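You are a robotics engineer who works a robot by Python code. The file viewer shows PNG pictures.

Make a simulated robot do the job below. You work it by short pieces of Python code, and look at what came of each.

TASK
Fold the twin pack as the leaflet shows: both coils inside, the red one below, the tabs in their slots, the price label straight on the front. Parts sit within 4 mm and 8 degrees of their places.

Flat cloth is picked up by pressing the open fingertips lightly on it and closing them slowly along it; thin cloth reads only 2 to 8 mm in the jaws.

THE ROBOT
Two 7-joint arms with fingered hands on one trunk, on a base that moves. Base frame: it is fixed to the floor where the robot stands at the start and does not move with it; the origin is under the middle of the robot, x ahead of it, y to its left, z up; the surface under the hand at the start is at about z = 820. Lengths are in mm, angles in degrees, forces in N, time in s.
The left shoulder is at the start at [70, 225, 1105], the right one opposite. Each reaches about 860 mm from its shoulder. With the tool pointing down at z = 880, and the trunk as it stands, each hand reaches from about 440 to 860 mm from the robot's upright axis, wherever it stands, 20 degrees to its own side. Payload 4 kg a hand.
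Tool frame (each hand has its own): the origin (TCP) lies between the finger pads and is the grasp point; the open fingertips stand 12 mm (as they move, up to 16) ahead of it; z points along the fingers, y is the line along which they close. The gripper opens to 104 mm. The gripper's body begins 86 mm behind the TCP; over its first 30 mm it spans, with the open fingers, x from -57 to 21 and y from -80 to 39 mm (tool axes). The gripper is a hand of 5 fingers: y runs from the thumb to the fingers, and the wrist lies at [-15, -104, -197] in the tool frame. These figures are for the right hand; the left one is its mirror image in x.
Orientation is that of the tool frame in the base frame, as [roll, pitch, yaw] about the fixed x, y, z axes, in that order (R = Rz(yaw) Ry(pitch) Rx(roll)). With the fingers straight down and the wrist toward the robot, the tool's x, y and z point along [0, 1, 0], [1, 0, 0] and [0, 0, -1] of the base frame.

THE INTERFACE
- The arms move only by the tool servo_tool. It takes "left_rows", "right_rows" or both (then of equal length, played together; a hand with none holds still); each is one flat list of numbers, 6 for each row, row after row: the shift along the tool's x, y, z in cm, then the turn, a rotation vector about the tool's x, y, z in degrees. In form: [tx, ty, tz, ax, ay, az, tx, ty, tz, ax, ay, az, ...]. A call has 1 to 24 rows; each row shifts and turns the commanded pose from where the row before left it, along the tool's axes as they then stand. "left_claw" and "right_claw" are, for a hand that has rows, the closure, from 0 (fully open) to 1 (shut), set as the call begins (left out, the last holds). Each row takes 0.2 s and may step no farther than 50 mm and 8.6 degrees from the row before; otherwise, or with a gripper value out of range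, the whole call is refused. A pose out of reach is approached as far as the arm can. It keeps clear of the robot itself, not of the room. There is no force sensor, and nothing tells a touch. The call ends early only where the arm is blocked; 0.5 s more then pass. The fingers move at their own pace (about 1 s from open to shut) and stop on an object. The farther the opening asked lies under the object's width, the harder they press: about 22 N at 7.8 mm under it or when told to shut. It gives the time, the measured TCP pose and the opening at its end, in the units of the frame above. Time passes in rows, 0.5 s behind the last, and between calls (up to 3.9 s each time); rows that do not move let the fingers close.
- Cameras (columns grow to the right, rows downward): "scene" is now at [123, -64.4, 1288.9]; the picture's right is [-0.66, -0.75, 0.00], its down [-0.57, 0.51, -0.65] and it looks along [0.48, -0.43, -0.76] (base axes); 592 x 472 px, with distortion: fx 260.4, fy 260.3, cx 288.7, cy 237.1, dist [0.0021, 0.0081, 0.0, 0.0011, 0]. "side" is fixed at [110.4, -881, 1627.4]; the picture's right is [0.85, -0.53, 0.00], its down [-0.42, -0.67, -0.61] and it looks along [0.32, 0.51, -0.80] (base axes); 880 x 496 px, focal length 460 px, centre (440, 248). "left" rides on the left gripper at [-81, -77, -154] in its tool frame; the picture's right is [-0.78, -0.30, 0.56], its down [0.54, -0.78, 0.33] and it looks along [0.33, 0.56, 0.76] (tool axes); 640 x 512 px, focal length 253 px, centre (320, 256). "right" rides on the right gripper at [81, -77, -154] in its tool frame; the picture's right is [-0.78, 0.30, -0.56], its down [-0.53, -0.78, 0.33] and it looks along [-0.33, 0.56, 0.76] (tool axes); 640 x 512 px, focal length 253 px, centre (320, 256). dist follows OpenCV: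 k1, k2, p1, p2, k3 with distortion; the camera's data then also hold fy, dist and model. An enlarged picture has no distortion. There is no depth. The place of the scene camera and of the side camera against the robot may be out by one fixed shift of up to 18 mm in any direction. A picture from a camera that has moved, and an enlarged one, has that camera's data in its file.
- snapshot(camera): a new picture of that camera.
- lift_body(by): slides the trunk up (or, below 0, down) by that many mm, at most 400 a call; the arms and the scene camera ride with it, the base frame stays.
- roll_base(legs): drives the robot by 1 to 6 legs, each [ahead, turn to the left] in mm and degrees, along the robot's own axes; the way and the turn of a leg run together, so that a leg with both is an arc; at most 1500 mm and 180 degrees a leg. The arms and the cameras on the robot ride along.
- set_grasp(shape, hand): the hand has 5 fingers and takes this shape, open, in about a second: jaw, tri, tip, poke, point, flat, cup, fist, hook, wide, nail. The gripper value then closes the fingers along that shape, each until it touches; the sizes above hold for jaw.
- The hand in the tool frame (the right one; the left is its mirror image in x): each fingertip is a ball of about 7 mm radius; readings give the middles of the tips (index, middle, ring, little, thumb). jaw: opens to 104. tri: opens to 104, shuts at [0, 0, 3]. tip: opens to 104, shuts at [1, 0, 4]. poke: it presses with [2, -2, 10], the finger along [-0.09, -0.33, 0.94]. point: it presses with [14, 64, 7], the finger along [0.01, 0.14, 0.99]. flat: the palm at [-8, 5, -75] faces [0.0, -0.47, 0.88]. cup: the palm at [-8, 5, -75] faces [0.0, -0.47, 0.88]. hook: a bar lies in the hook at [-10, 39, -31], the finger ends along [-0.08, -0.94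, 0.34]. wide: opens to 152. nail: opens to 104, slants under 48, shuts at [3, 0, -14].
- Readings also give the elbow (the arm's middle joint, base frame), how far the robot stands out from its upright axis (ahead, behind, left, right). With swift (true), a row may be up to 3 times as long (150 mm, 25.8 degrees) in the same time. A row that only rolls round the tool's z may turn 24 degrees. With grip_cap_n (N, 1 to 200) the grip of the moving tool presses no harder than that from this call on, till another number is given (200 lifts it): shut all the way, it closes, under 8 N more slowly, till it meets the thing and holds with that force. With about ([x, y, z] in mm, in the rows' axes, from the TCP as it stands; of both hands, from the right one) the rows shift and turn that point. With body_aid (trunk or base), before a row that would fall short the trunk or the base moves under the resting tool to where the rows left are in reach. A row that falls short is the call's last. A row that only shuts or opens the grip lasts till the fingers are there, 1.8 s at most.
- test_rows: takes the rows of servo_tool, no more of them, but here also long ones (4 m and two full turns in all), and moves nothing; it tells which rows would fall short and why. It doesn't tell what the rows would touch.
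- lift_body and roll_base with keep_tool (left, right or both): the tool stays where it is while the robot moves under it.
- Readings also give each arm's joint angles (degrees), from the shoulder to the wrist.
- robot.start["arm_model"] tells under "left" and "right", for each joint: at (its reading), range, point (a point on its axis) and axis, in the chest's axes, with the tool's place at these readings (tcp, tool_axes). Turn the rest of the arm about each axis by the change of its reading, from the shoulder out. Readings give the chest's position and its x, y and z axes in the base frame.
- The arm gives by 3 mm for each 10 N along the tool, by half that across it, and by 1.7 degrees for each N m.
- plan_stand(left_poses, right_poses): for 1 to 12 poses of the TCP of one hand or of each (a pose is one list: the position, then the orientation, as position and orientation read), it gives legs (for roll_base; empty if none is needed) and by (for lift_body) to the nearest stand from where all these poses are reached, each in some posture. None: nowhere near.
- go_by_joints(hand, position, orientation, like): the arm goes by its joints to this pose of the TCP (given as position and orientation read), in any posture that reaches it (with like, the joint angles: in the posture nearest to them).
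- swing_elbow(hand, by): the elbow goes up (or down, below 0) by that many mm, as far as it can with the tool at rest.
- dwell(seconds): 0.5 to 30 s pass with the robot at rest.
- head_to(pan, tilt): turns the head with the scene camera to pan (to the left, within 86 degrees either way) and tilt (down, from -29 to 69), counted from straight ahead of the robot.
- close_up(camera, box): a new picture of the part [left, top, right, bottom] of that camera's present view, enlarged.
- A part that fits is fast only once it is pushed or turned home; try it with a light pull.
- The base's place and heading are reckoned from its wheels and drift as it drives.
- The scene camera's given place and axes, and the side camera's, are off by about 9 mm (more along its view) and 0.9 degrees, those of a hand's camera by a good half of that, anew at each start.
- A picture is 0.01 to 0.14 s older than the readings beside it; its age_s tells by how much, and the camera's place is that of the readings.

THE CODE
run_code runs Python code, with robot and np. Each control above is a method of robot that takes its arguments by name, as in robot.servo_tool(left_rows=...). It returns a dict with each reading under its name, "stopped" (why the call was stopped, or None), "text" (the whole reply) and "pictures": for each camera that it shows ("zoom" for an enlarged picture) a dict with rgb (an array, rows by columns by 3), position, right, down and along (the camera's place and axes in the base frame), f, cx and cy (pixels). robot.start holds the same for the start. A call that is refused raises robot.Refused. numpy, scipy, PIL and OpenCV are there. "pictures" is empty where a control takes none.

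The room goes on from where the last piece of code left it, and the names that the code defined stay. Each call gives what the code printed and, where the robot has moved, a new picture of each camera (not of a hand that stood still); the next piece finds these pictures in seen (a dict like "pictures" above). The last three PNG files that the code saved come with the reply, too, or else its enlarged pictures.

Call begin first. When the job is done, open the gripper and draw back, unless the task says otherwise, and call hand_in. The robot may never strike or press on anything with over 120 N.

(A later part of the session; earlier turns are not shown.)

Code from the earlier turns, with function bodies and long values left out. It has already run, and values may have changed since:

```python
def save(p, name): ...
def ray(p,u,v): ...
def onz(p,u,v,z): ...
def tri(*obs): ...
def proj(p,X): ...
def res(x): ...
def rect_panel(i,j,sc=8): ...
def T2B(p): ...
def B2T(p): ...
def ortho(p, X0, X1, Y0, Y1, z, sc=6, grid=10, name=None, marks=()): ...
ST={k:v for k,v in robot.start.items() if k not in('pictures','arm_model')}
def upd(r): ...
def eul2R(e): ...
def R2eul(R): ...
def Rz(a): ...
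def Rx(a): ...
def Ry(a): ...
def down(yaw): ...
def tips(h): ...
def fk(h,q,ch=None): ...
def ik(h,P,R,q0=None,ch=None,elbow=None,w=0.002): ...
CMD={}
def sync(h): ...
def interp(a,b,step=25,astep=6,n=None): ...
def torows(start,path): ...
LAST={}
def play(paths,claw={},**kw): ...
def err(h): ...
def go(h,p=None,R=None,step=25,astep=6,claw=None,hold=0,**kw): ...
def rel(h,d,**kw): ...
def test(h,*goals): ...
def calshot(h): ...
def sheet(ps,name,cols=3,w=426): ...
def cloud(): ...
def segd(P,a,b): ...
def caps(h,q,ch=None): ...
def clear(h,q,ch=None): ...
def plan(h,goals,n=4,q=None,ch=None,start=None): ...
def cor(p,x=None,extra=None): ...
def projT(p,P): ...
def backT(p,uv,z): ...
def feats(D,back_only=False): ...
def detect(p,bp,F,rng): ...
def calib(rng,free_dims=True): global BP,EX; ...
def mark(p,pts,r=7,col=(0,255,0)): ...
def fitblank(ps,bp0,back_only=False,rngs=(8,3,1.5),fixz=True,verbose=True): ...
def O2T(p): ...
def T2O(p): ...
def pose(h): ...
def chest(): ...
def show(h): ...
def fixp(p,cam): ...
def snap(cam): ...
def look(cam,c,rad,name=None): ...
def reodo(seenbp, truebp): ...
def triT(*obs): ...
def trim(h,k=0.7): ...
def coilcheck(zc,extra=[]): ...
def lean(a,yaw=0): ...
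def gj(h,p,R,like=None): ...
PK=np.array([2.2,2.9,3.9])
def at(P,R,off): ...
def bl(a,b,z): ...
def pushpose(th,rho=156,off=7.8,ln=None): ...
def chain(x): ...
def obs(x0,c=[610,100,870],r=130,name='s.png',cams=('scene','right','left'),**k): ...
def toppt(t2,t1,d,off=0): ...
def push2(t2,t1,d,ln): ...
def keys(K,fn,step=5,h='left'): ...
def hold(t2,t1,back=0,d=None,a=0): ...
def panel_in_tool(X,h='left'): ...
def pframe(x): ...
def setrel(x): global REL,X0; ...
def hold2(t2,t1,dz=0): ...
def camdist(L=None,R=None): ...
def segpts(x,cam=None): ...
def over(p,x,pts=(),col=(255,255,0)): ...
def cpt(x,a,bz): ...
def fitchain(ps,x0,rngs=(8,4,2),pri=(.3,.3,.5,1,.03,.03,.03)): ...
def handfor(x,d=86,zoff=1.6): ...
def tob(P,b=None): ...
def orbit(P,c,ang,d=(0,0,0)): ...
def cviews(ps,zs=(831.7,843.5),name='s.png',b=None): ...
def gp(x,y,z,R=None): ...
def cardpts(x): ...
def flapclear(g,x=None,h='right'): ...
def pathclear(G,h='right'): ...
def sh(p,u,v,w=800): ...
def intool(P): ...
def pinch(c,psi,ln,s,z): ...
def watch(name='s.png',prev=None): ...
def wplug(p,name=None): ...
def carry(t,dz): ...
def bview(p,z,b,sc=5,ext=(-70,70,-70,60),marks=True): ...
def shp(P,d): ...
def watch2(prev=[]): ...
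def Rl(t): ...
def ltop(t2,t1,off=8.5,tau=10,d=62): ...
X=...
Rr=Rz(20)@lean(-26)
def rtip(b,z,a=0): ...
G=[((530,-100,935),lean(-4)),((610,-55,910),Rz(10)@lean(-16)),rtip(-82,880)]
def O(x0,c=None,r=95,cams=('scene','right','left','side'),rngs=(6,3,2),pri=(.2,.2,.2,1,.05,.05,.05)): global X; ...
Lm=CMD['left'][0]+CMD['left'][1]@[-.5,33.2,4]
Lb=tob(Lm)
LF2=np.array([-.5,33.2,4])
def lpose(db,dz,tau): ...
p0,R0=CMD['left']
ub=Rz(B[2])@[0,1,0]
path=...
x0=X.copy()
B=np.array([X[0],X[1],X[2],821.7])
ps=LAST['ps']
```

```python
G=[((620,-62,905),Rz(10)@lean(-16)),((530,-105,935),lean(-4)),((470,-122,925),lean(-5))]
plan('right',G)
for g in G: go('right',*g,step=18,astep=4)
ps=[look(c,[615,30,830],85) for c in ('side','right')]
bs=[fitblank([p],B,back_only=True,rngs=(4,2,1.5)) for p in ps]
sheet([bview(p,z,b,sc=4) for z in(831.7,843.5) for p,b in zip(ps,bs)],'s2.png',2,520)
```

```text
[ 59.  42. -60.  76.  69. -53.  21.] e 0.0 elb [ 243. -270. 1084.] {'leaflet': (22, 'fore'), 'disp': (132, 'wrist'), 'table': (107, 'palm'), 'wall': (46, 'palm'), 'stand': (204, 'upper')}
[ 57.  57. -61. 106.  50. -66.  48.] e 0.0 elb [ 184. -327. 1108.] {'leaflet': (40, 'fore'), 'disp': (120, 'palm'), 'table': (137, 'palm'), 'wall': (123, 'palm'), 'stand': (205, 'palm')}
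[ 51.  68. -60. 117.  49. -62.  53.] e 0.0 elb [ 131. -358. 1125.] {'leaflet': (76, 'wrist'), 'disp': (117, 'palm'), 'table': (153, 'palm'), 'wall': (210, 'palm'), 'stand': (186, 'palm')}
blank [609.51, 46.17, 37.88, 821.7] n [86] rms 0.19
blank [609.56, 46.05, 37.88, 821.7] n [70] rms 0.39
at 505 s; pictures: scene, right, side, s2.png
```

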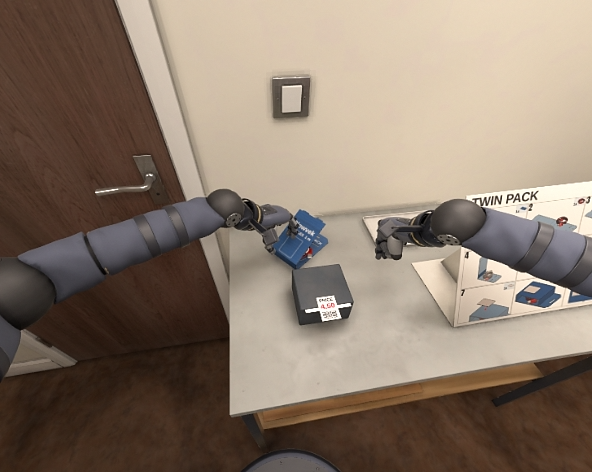

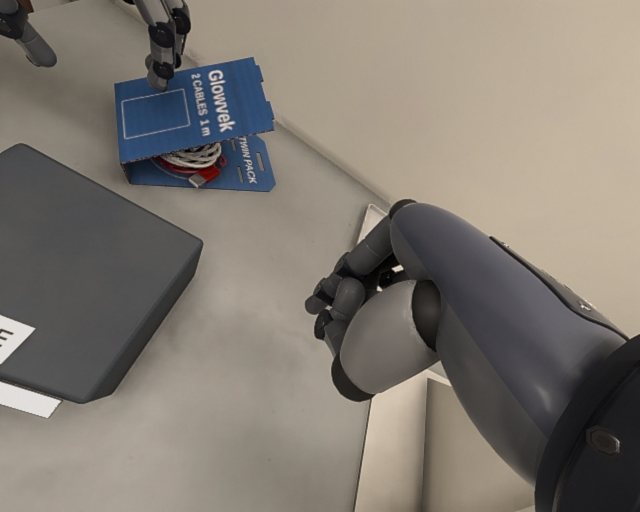

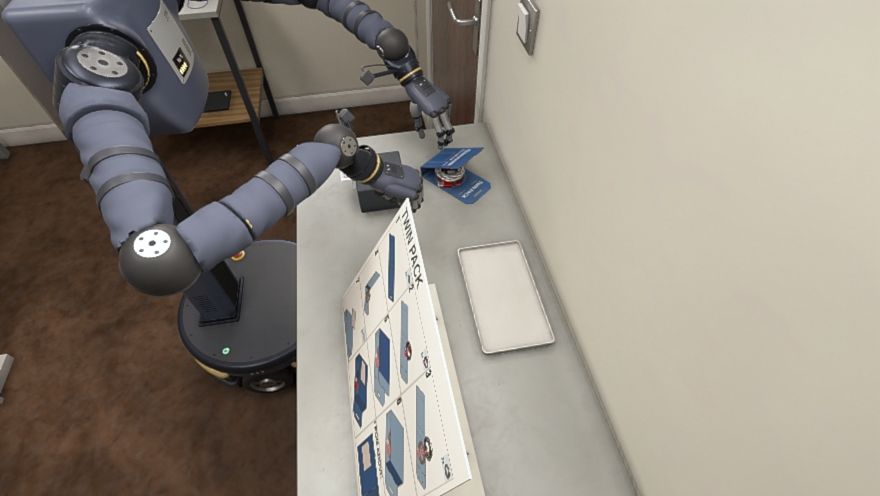

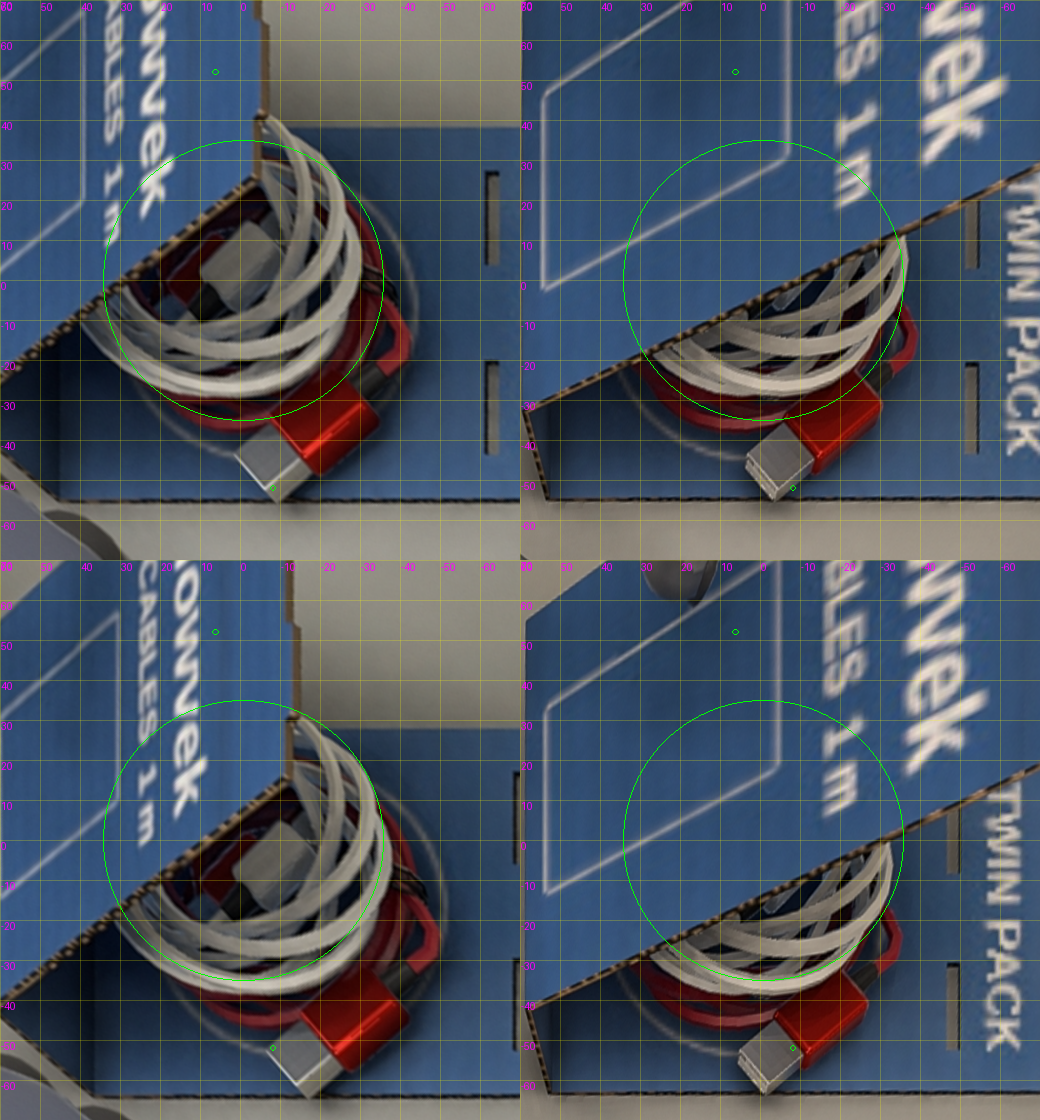

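```python
REF=dict(ps=ps,bs=bs)
B=np.array([609.3,46.3,37.88,821.7])
LF2=np.array([0,33.,4.])
def lt(el,t2,off=8.2,tau=8,dd=0):
    d=58.3+(el+1.3)*.131+dd
    return at(bl(0,*toppt(t2,180-el-t2,d,off)),Rl(tau),LF2)
K=[(29.4,82.3,18),(29.4,82.3,8.2),(15,88,8.2),(3,93,8.2)]
go('left',*lt(*K[0]),step=6,hold=1)
play({'left':keys(K,lt,step=2.5)+[lt(*K[-1])]})
x0=X.copy();x0[4:6]=93,84
O(x0,pri=(.2,.2,.2,5,.05,.05,.05))
G=[((530,-100,935),lean(-4)),((610,-55,910),Rz(10)@lean(-16)),rtip(-82,880)]
plan('right',G+[rtip(-80,850),rtip(-65,833)]);print(test('right',*G,rtip(-82,850),rtip(-78,833)))
```

```text
chain [609.4, 45.9, 37.8, -0.3, 97.0, 80.5, 0.0, 0.2] n [83, 104, 64, 111] rms 0.55 cam [0.1, -0.2, -0.4, 0.0, -0.1, 0.3, -0.7, 0.4, -1.1, 0.1, -0.0, -0.0]
c1 [ 49.8 849. ] c3 [-60.1 854.1] tab [-89.7 855.5] R [-211.9  -48.9  922.1] L [ -9.7  -6.4 860. ] [ -0.9  61.  852.1]
[ 61.  57. -66. 106.  50. -65.  50.] e 0.0 elb [ 188. -329. 1118.] {'leaflet': (78, 'wrist'), 'disp': (116, 'palm'), 'table': (156, 'palm'), 'wall': (195, 'palm'), 'stand': (191, 'palm')}
[ 61.  44. -63.  80.  69. -52.  25.] e 0.0 elb [ 240. -278. 1093.] {'leaflet': (38, 'fore'), 'disp': (117, 'palm'), 'table': (132, 'palm'), 'wall': (108, 'palm'), 'stand': (209, 'palm')}
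[ 62.  27. -56.  47.  90. -55. -10.] e 0.0 elb [ 290. -199. 1076.] {'leaflet': (31, 'fore'), 'disp': (128, 'wrist'), 'table': (95, 'palm'), 'wall': (47, 'palm'), 'stand': (201, 'upper')}
[ 60.  25. -55.  43.  91. -53. -14.] e 0.0 elb [ 290. -188. 1065.] {'leaflet': (41, 'fore'), 'disp': (121, 'wrist'), 'table': (65, 'palm'), 'wall': (47, 'palm'), 'stand': (184, 'fore')}
[ 58.  25. -56.  46.  90. -50. -12.] e 0.0 elb [ 284. -189. 1054.] {'leaflet': (46, 'fore'), 'disp': (102, 'wrist'), 'table': (48, 'palm'), 'wall': (51, 'palm'), 'stand': (175, 'fore')}
every row is in reach
right fingertips at the last pose, as now bent (base frame): [[607.0, -254.0, 833.0], [602.0, -286.0, 873.0], [599.0, -304.0, 873.0], [596.0, -318.0, 874.0], [603.0, -270.0, 874.0]]
at 510 s; pictures: scene, left, side, s.png
```

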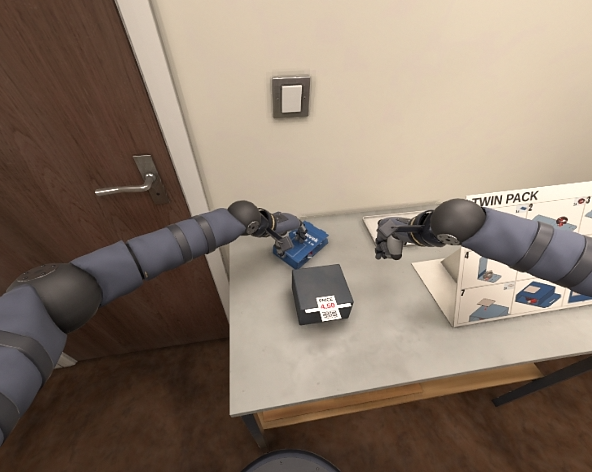

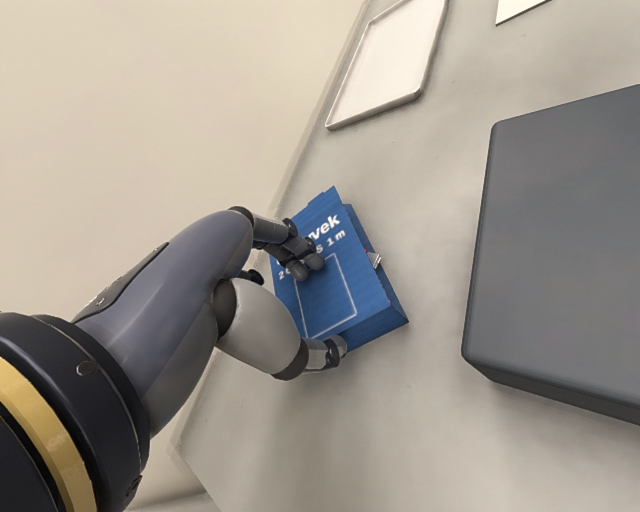

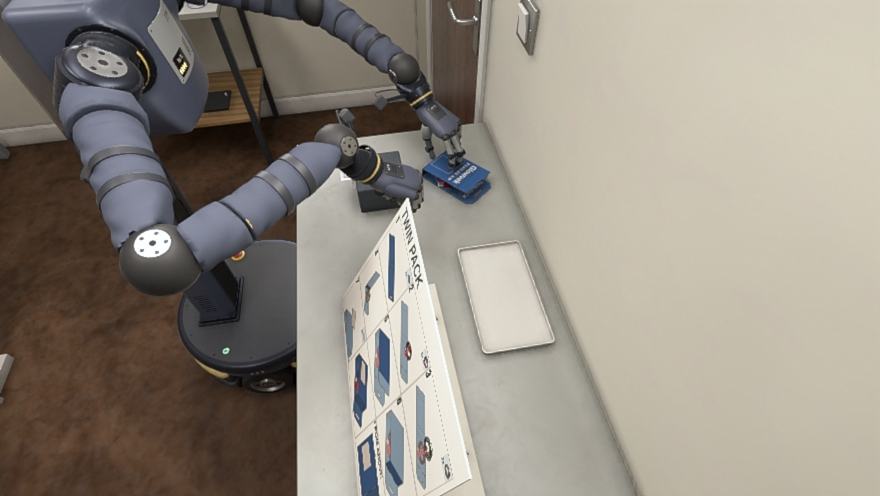

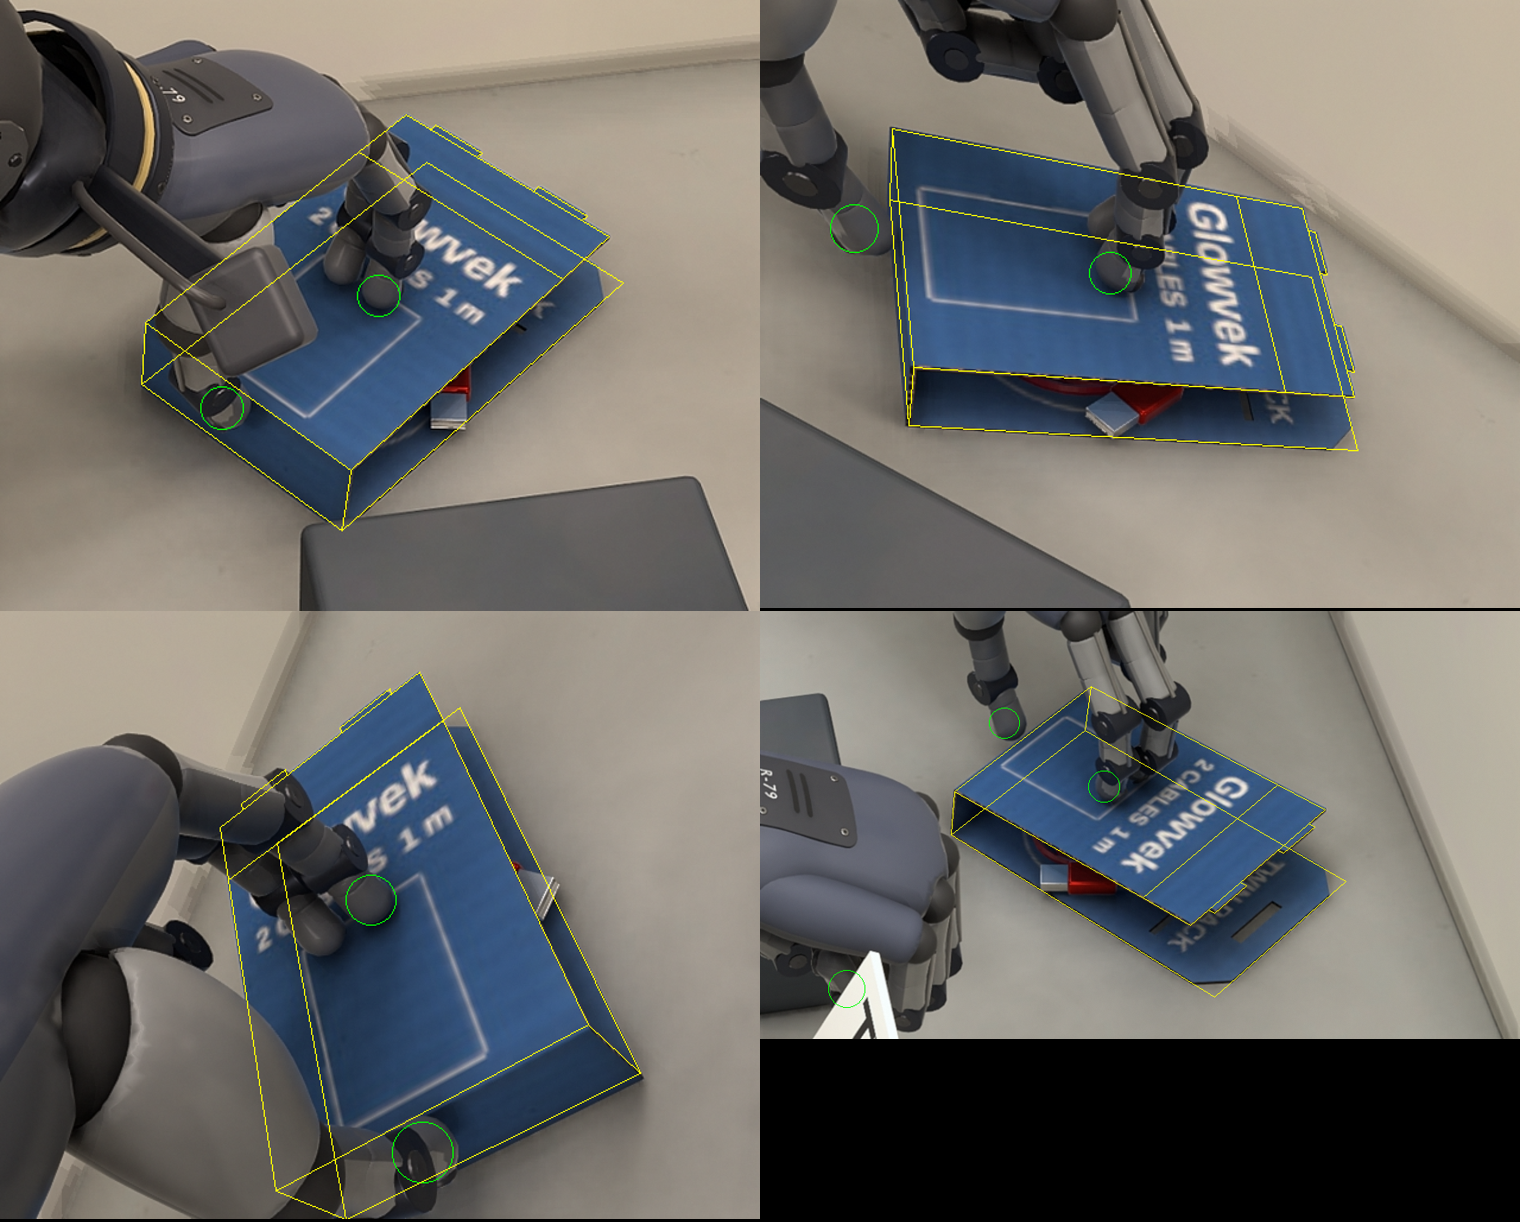

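```python
Rr=Rz(17)@lean(-26)
G=[((530,-100,935),lean(-4)),((610,-55,910),Rz(10)@lean(-16)),rtip(-83,878)]
for g,s in zip(G,(18,15,10)): go('right',*g,step=s,astep=4)
go('right',*rtip(-83,866),step=5,hold=1)
play({'left':keys([(3,93,8.2),(-1.3,95,7.3),(-1.3,95,5)],lt,step=1.2)+[lt(-1.3,95,5)]*2})
print(err('left')[0].round(1),err('right')[0].round(1))
x0=X.copy();x0[4:6]=99,82
O(x0,cams=('scene','right','left'),pri=(.2,.2,.2,5,.05,.05,.05))
```

```text
[-1.4 -0.9  3.3] [ 1.8 -1.4  1.5]
chain [608.3, 46.4, 37.8, -0.4, 99.7, 81.9, 0.5, 0.0] n [83, 86, 61] rms 0.68 cam [0.7, -0.6, 0.3, -0.7, 0.3, -0.6, -0.0, 0.2, 0.1]
c1 [ 48.5 848.5] c3 [-61.5 846.3] tab [-91.  845.4] R [  1.3 -84.1 867.3] L [-10.4  -8.6 856.8] [ -1.6  58.7 848.5]
at 518 s; pictures: scene, right, left, side, s.png
```

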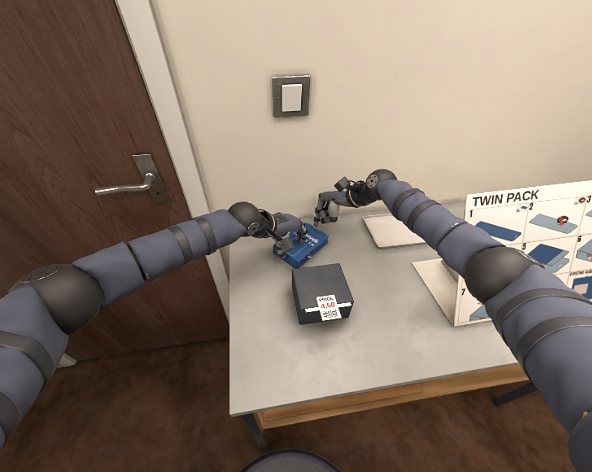

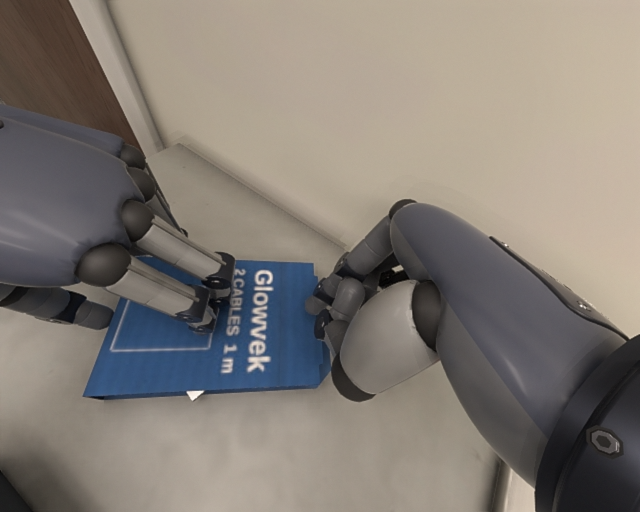

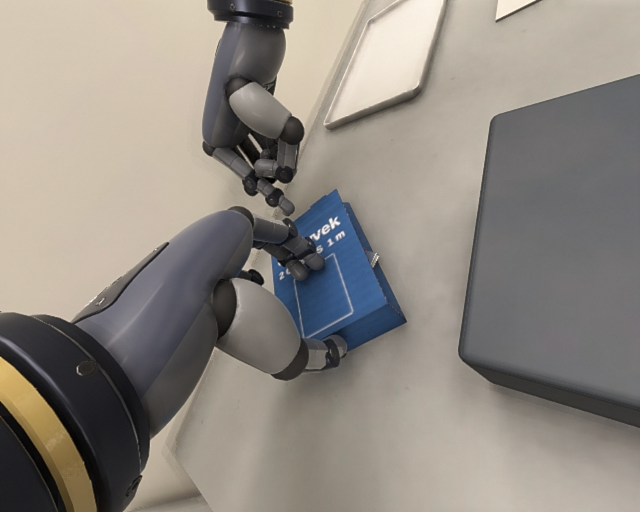

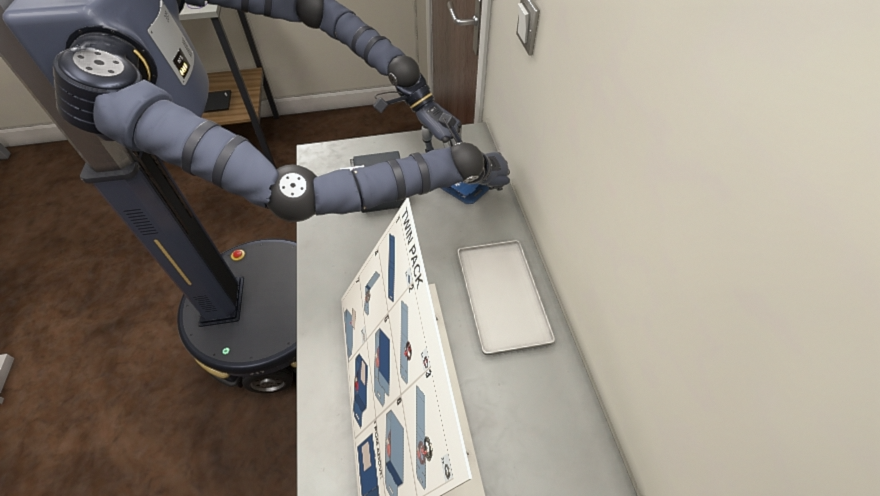

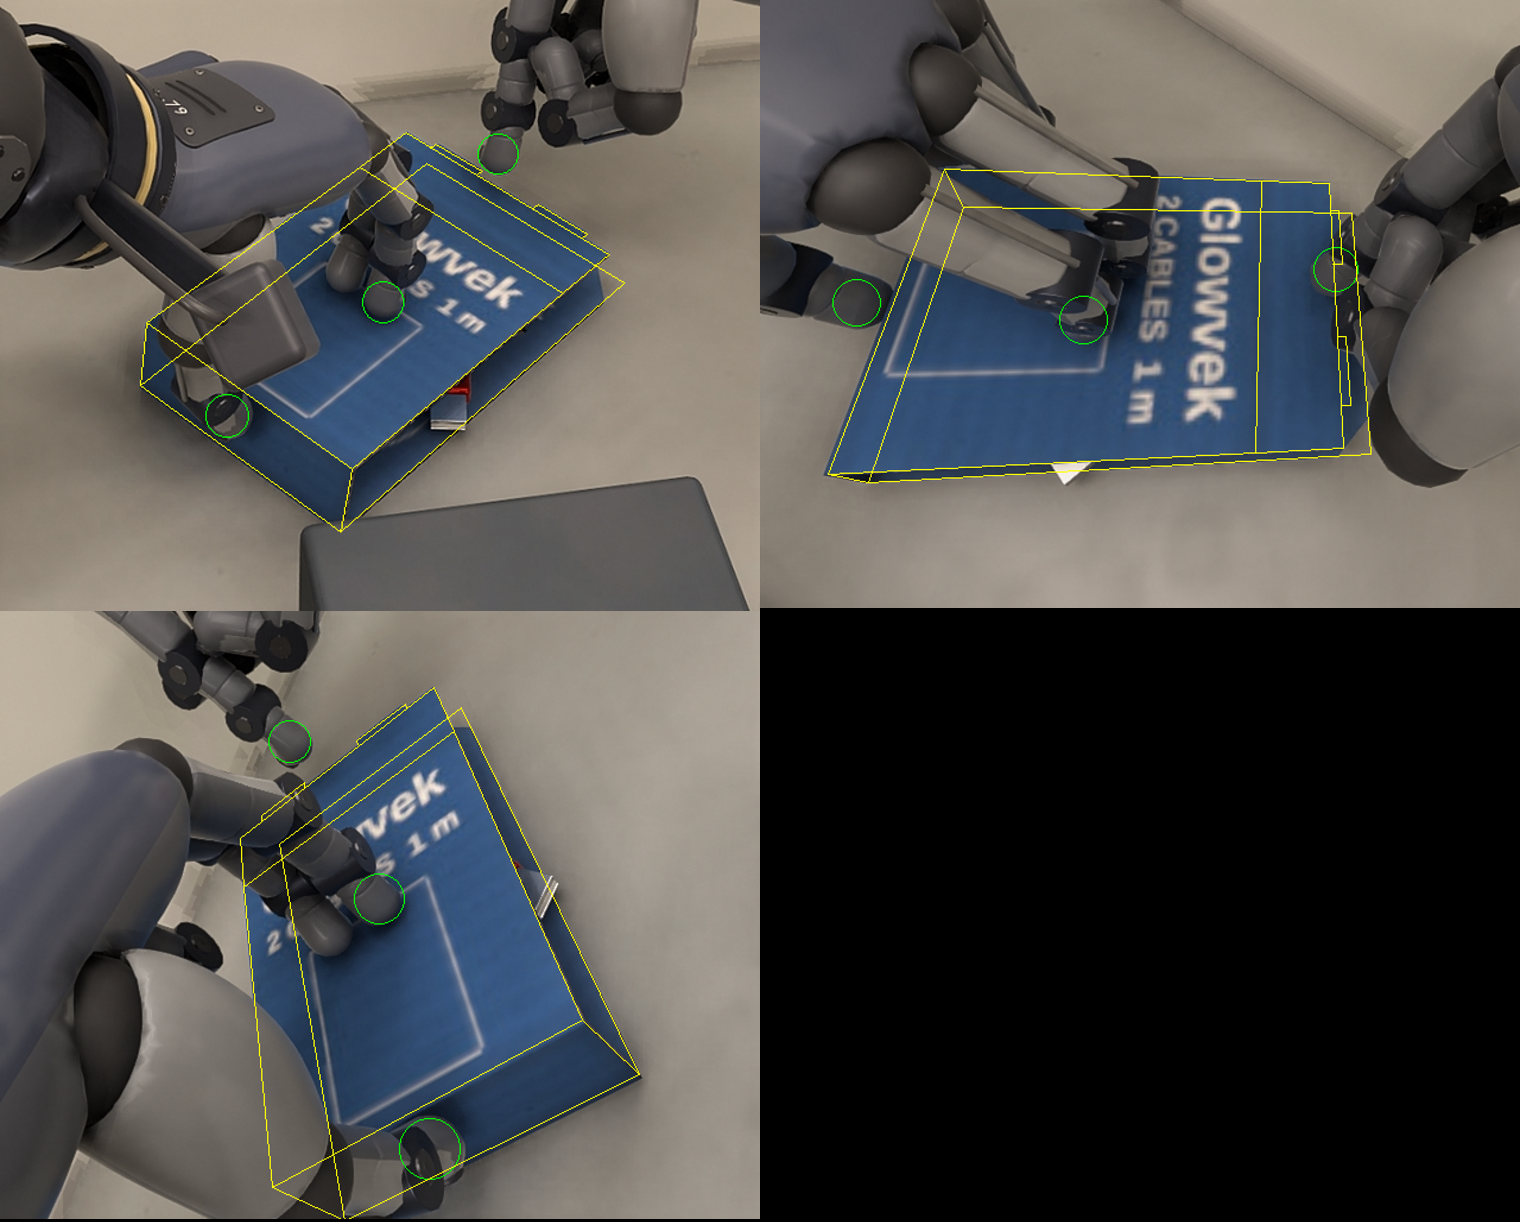

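```python
B=np.array([608.8,46.3,37.8,821.7])
def rfl(al,e,cb,cz,off=8.2):
    s,c=np.sin(np.radians(al)),np.cos(np.radians(al))
    return rtip(cb-e*c-off*s+.8,cz-e*s+off*c-.7,a=-1)
K=[(2,21,-61.2,846.6,12),(2,21,-61.2,846.6,8.2),(26,20,-61.2,846.6,8.2)]
play({'right':keys(K,rfl,step=1.5,h='right')+[rfl(*K[-1])]})
x0=X.copy();x0[6]=24
O(x0,cams=('scene','right','left'),pri=(.2,.2,.2,5,.05,.05,.02))
K=[K[-1],(50,18,-61.2,846.6,8.2)]
play({'right':keys(K,rfl,step=1.2,h='right')+[rfl(*K[-1])]})
x0=X.copy();x0[6]=48
O(x0,cams=('scene','right','left'),pri=(.2,.2,.2,5,.05,.05,.02))
print(err('left')[0].round(1),err('right')[0].round(1))
```

```text
chain [608.7, 46.1, 37.8, -0.4, 99.7, 82.1, 25.8, -0.1] n [89, 63, 72] rms 0.66 cam [0.4, -0.2, -0.1, -0.5, 0.8, -0.3, 0.1, -0.5, 0.5]
c1 [ 48.5 848.5] c3 [-61.5 845.8] tab [-87.8 832.2] R [ -1.1 -80.9 845.1] L [-10.3  -8.  856.8] [ -1.5  59.4 848.5]
chain [608.4, 47.0, 37.8, -0.2, 97.6, 84.2, 45.1, 0.1] n [86, 58, 64] rms 0.6 cam [0.4, -1.1, 0.1, -0.0, 0.8, 0.1, -0.4, 0.3, -0.1]
c1 [ 49.5 849. ] c3 [-60.5 846. ] tab [-80.8 824.5] R [ -0.6 -79.  838.2] L [-11.1  -9.  857.4] [ -2.2  58.4 849. ]
[-1.7 -1.   3.8] [-0.3 -0.8  1.5]
at 524 s; pictures: scene, right, side, s.png
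```

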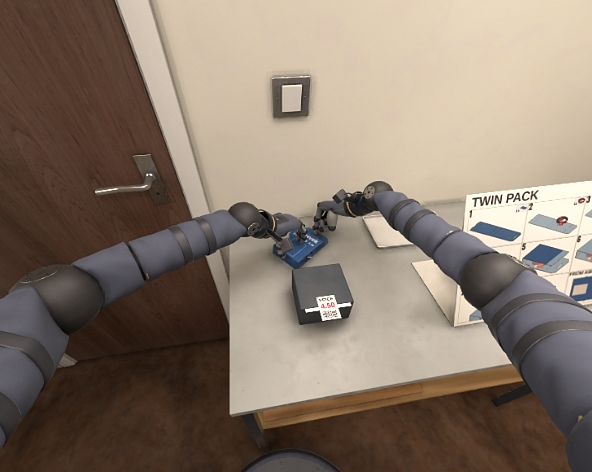

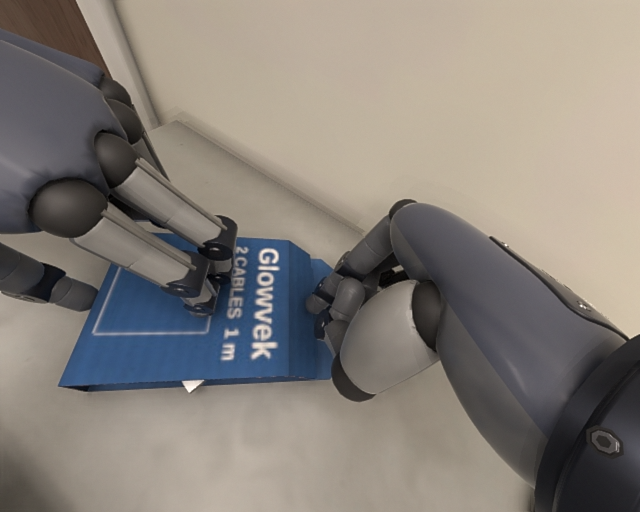

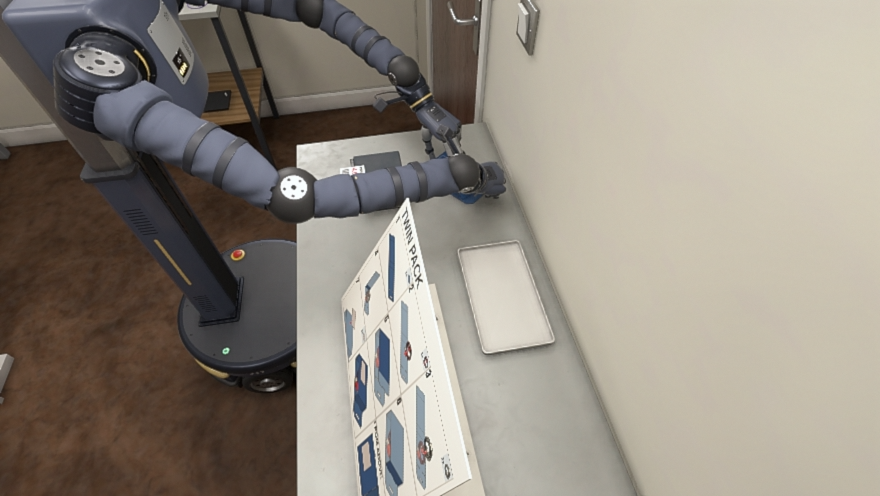

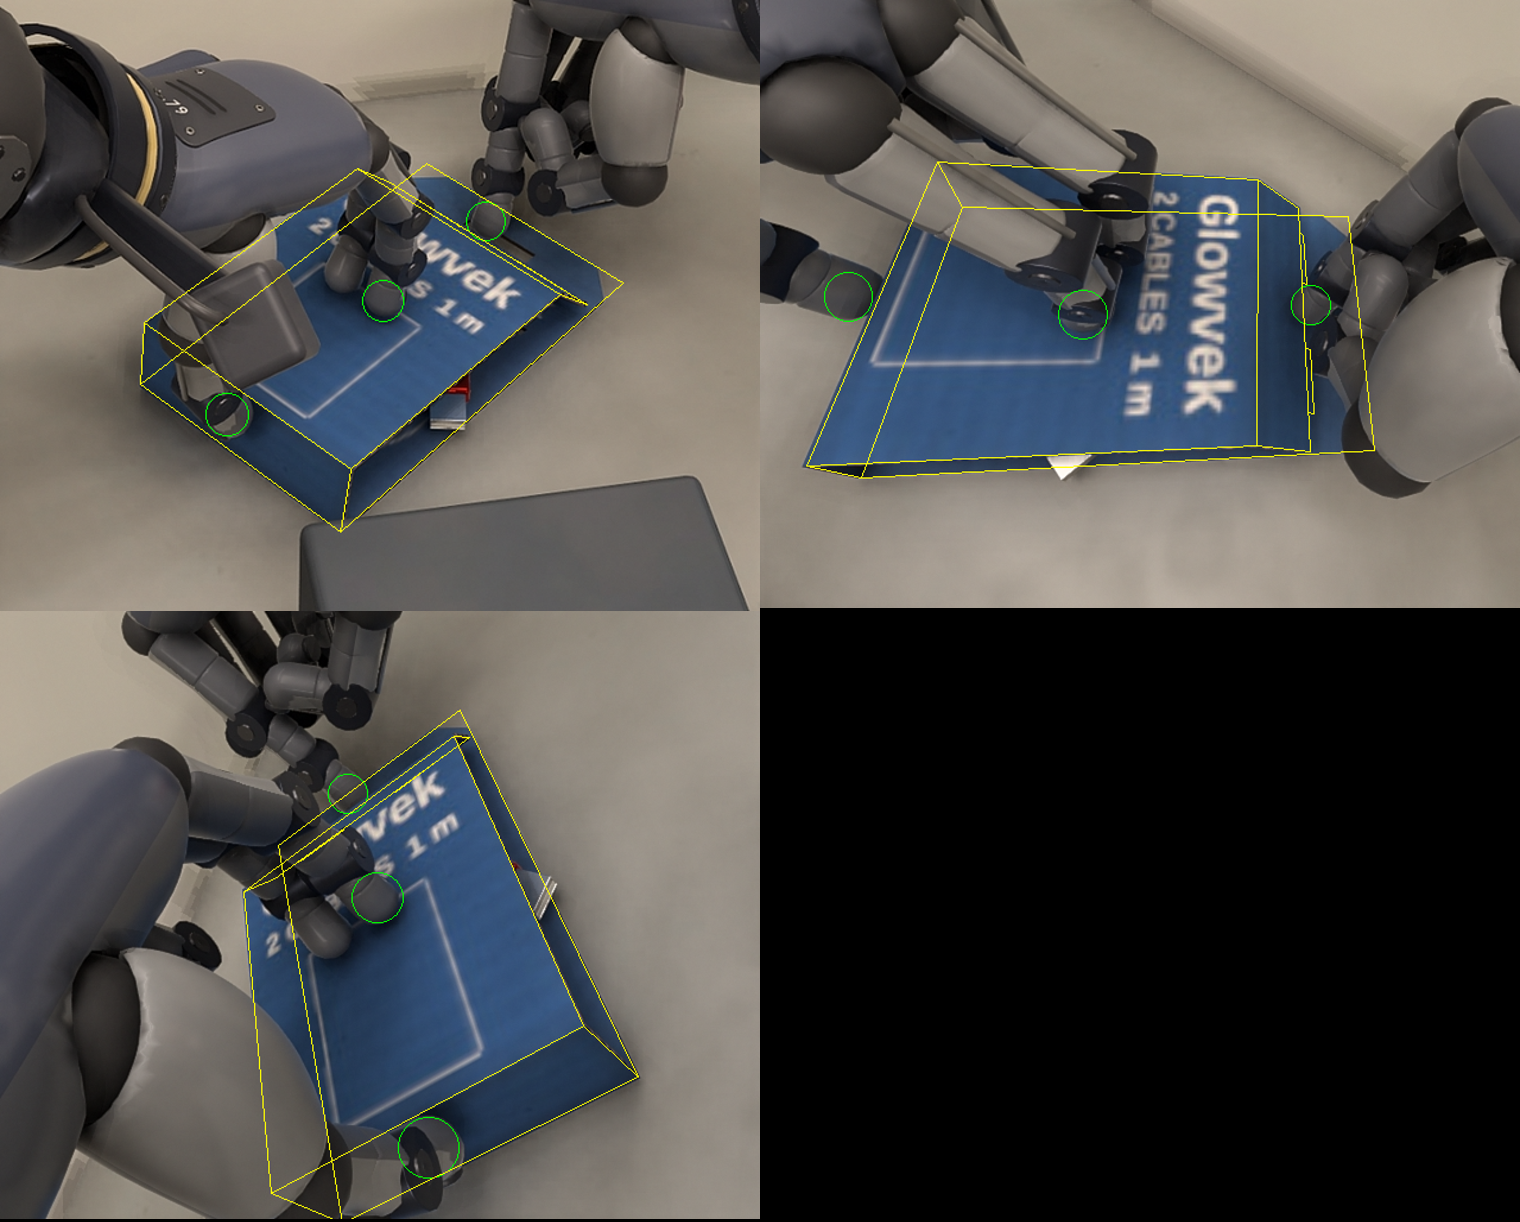

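```python
TH=np.array([0,-34.5,2.6]);Tb=tob(CMD['left'][0]+CMD['left'][1]@TH);print(Tb)
def lth(db,dz,tau): return at(bl(Tb[0],Tb[1]+db,Tb[2]+dz),Rl(tau),TH)
K=[(50,18,-61.2,846.6,8.2),(56,17.5,-61,846.6,8.2)]
play({'right':keys(K,rfl,step=1,h='right')})
play({'left':keys([(0,0,8),(0,1.5,11),(0,1.5,16)],lth,step=1.2)+[lth(0,1.5,16)]})
x0=X.copy();x0[6]=52
O(x0,cams=('scene','right','left'),pri=(.2,.2,.2,5,.05,.05,.02))
K=[K[-1],(64,17.5,-60.6,848.4,8.2),(73,17,-60.4,850,8.2)]
play({'right':keys(K,rfl,step=.9,h='right')+[rfl(*K[-1])]})
x0=X.copy();x0[6]=70;x0[5]-=2
O(x0,cams=('scene','right','left'),pri=(.2,.2,.2,5,.05,.05,.02))
print(err('left')[0].round(1),err('right')[0].round(1))
```

```text
[  0.3  59.  845.6]
chain [606.2, 46.4, 37.5, -0.2, 94.3, 87.6, 49.2, -0.0] n [75, 57, 61] rms 0.68 cam [0.7, -0.6, 0.5, -0.5, 0.7, -0.8, -0.3, -0.2, -0.1]
c1 [ 51.1 849.4] c3 [-58.8 846. ] tab [-77.5 823. ] R [  1.3 -78.5 836. ] L [ -8.3  -7.2 865.2] [ -1.1  58.8 847.7]
chain [603.8, 45.6, 33.4, -0.3, 97.6, 83.0, 67.7, 0.0] n [81, 81, 77] rms 0.79 cam [0.5, 0.2, 0.1, 0.5, 0.2, -0.3, -1.1, -0.4, -0.2]
c1 [ 49.5 848.8] c3 [-60.5 848.2] tab [-71.6 820.8] R [  3.1 -74.2 839.1] L [ -4.4  -9.  864.9] [ -0.5  58.3 846.9]
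[-0.7  0.2  0.8] [ 0.5 -1.5  1.7]
at 530 s; pictures: scene, right, left, side, s.png
```

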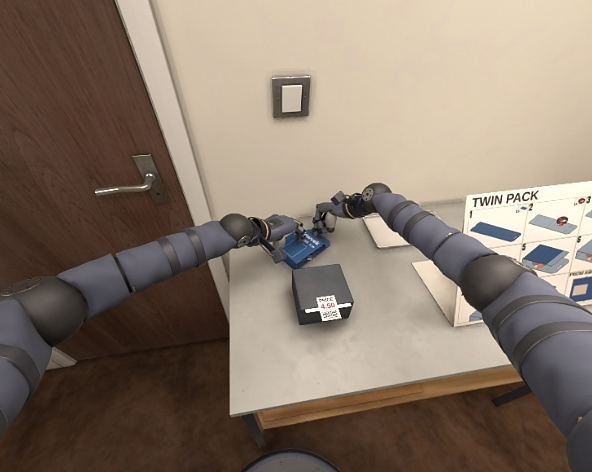

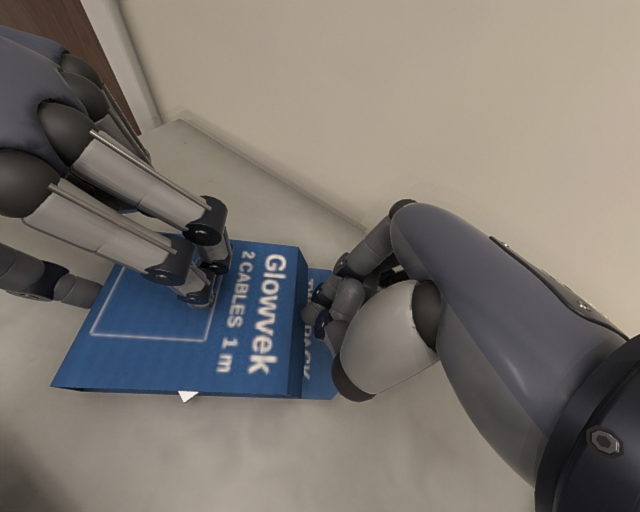

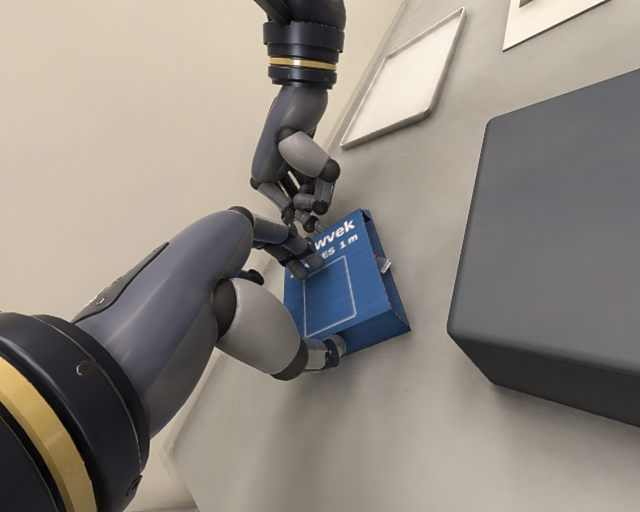

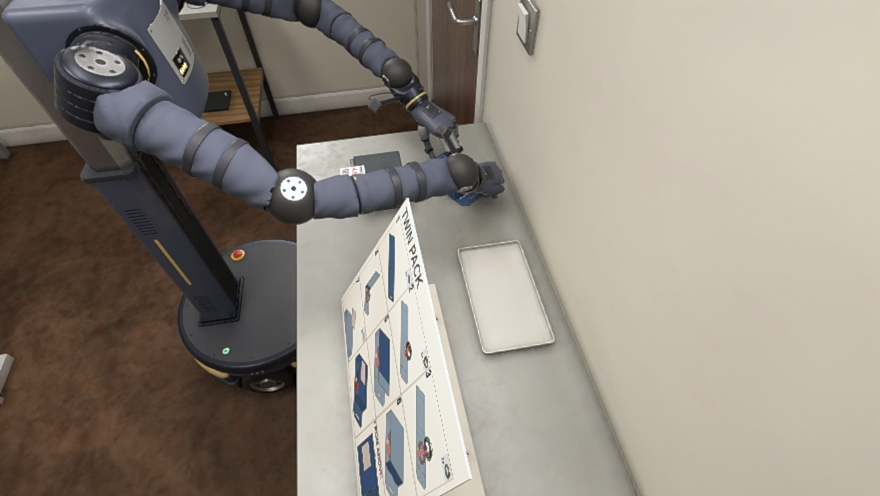

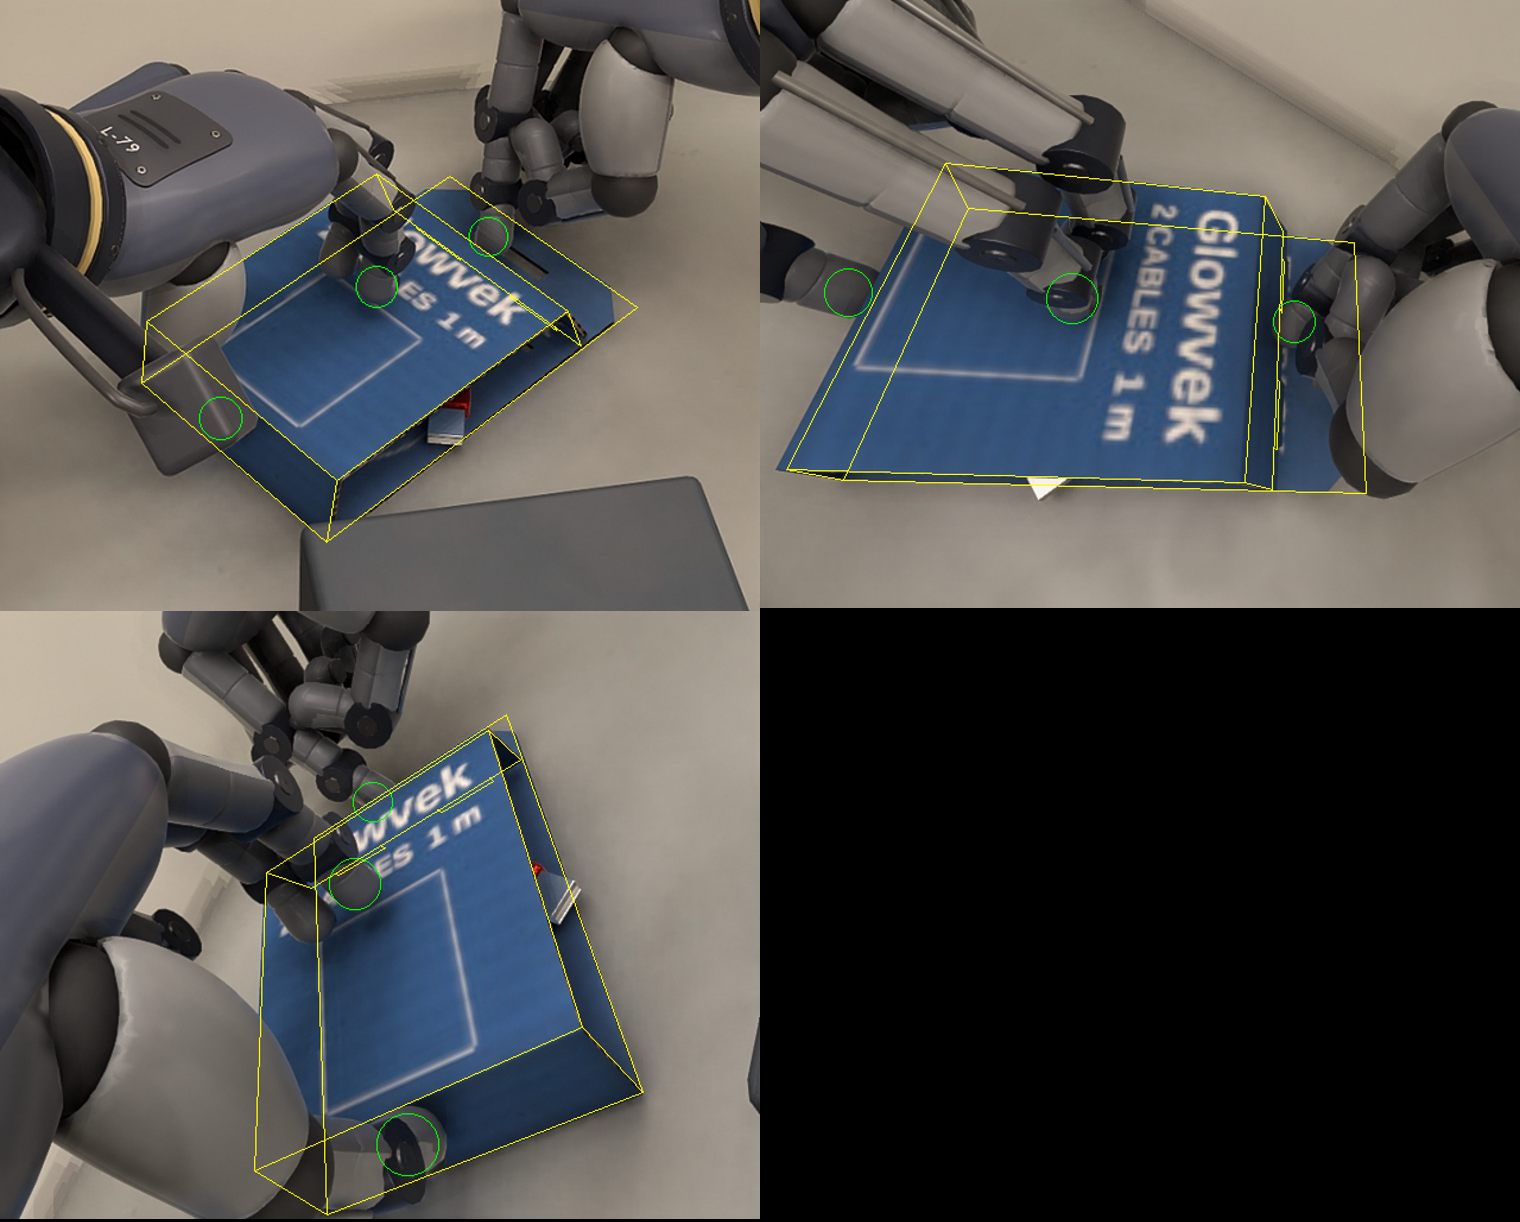

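```python
play({'left':keys([(0,1.5,16),(0,2,18)],lth,step=1.2)})
K=[(73,17,-60.4,850,8.2),(76,16.5,-60,857,8.2),(80,16,-59,864.5,8.2)]
play({'right':keys(K,rfl,step=1.2,h='right')+[rfl(*K[-1])]})
x0=X.copy();x0[2]=35.5;x0[:2]=606,46;x0[4:7]=96,77,85
O(x0,cams=('scene','right','left'),rngs=(10,5,2),pri=(.2,.2,.2,5,.05,.05,.02))
print(err('left')[0].round(1),err('right')[0].round(1),np.round(ST['right_fingertips'],1)[0])
```

```text
chain [606.0, 43.5, 34.3, -0.3, 99.0, 82.6, 66.4, 0.1] n [74, 74, 72] rms 0.77 cam [0.4, -0.5, 0.5, -0.7, -0.3, -0.4, 0.3, 0.8, -0.2]
c1 [ 48.8 848.7] c3 [-61.2 846.3] tab [-72.4 818.9] R [  5.2 -68.3 849.3] L [ -4.7  -4.5 867.3] [  1.   59.2 848. ]
[-0.6  1.2  0.3] [ 0.5 -1.3 -0.5] [ 2.4 -1.6  2.2]
at 534 s; pictures: scene, right, side, s.png
```

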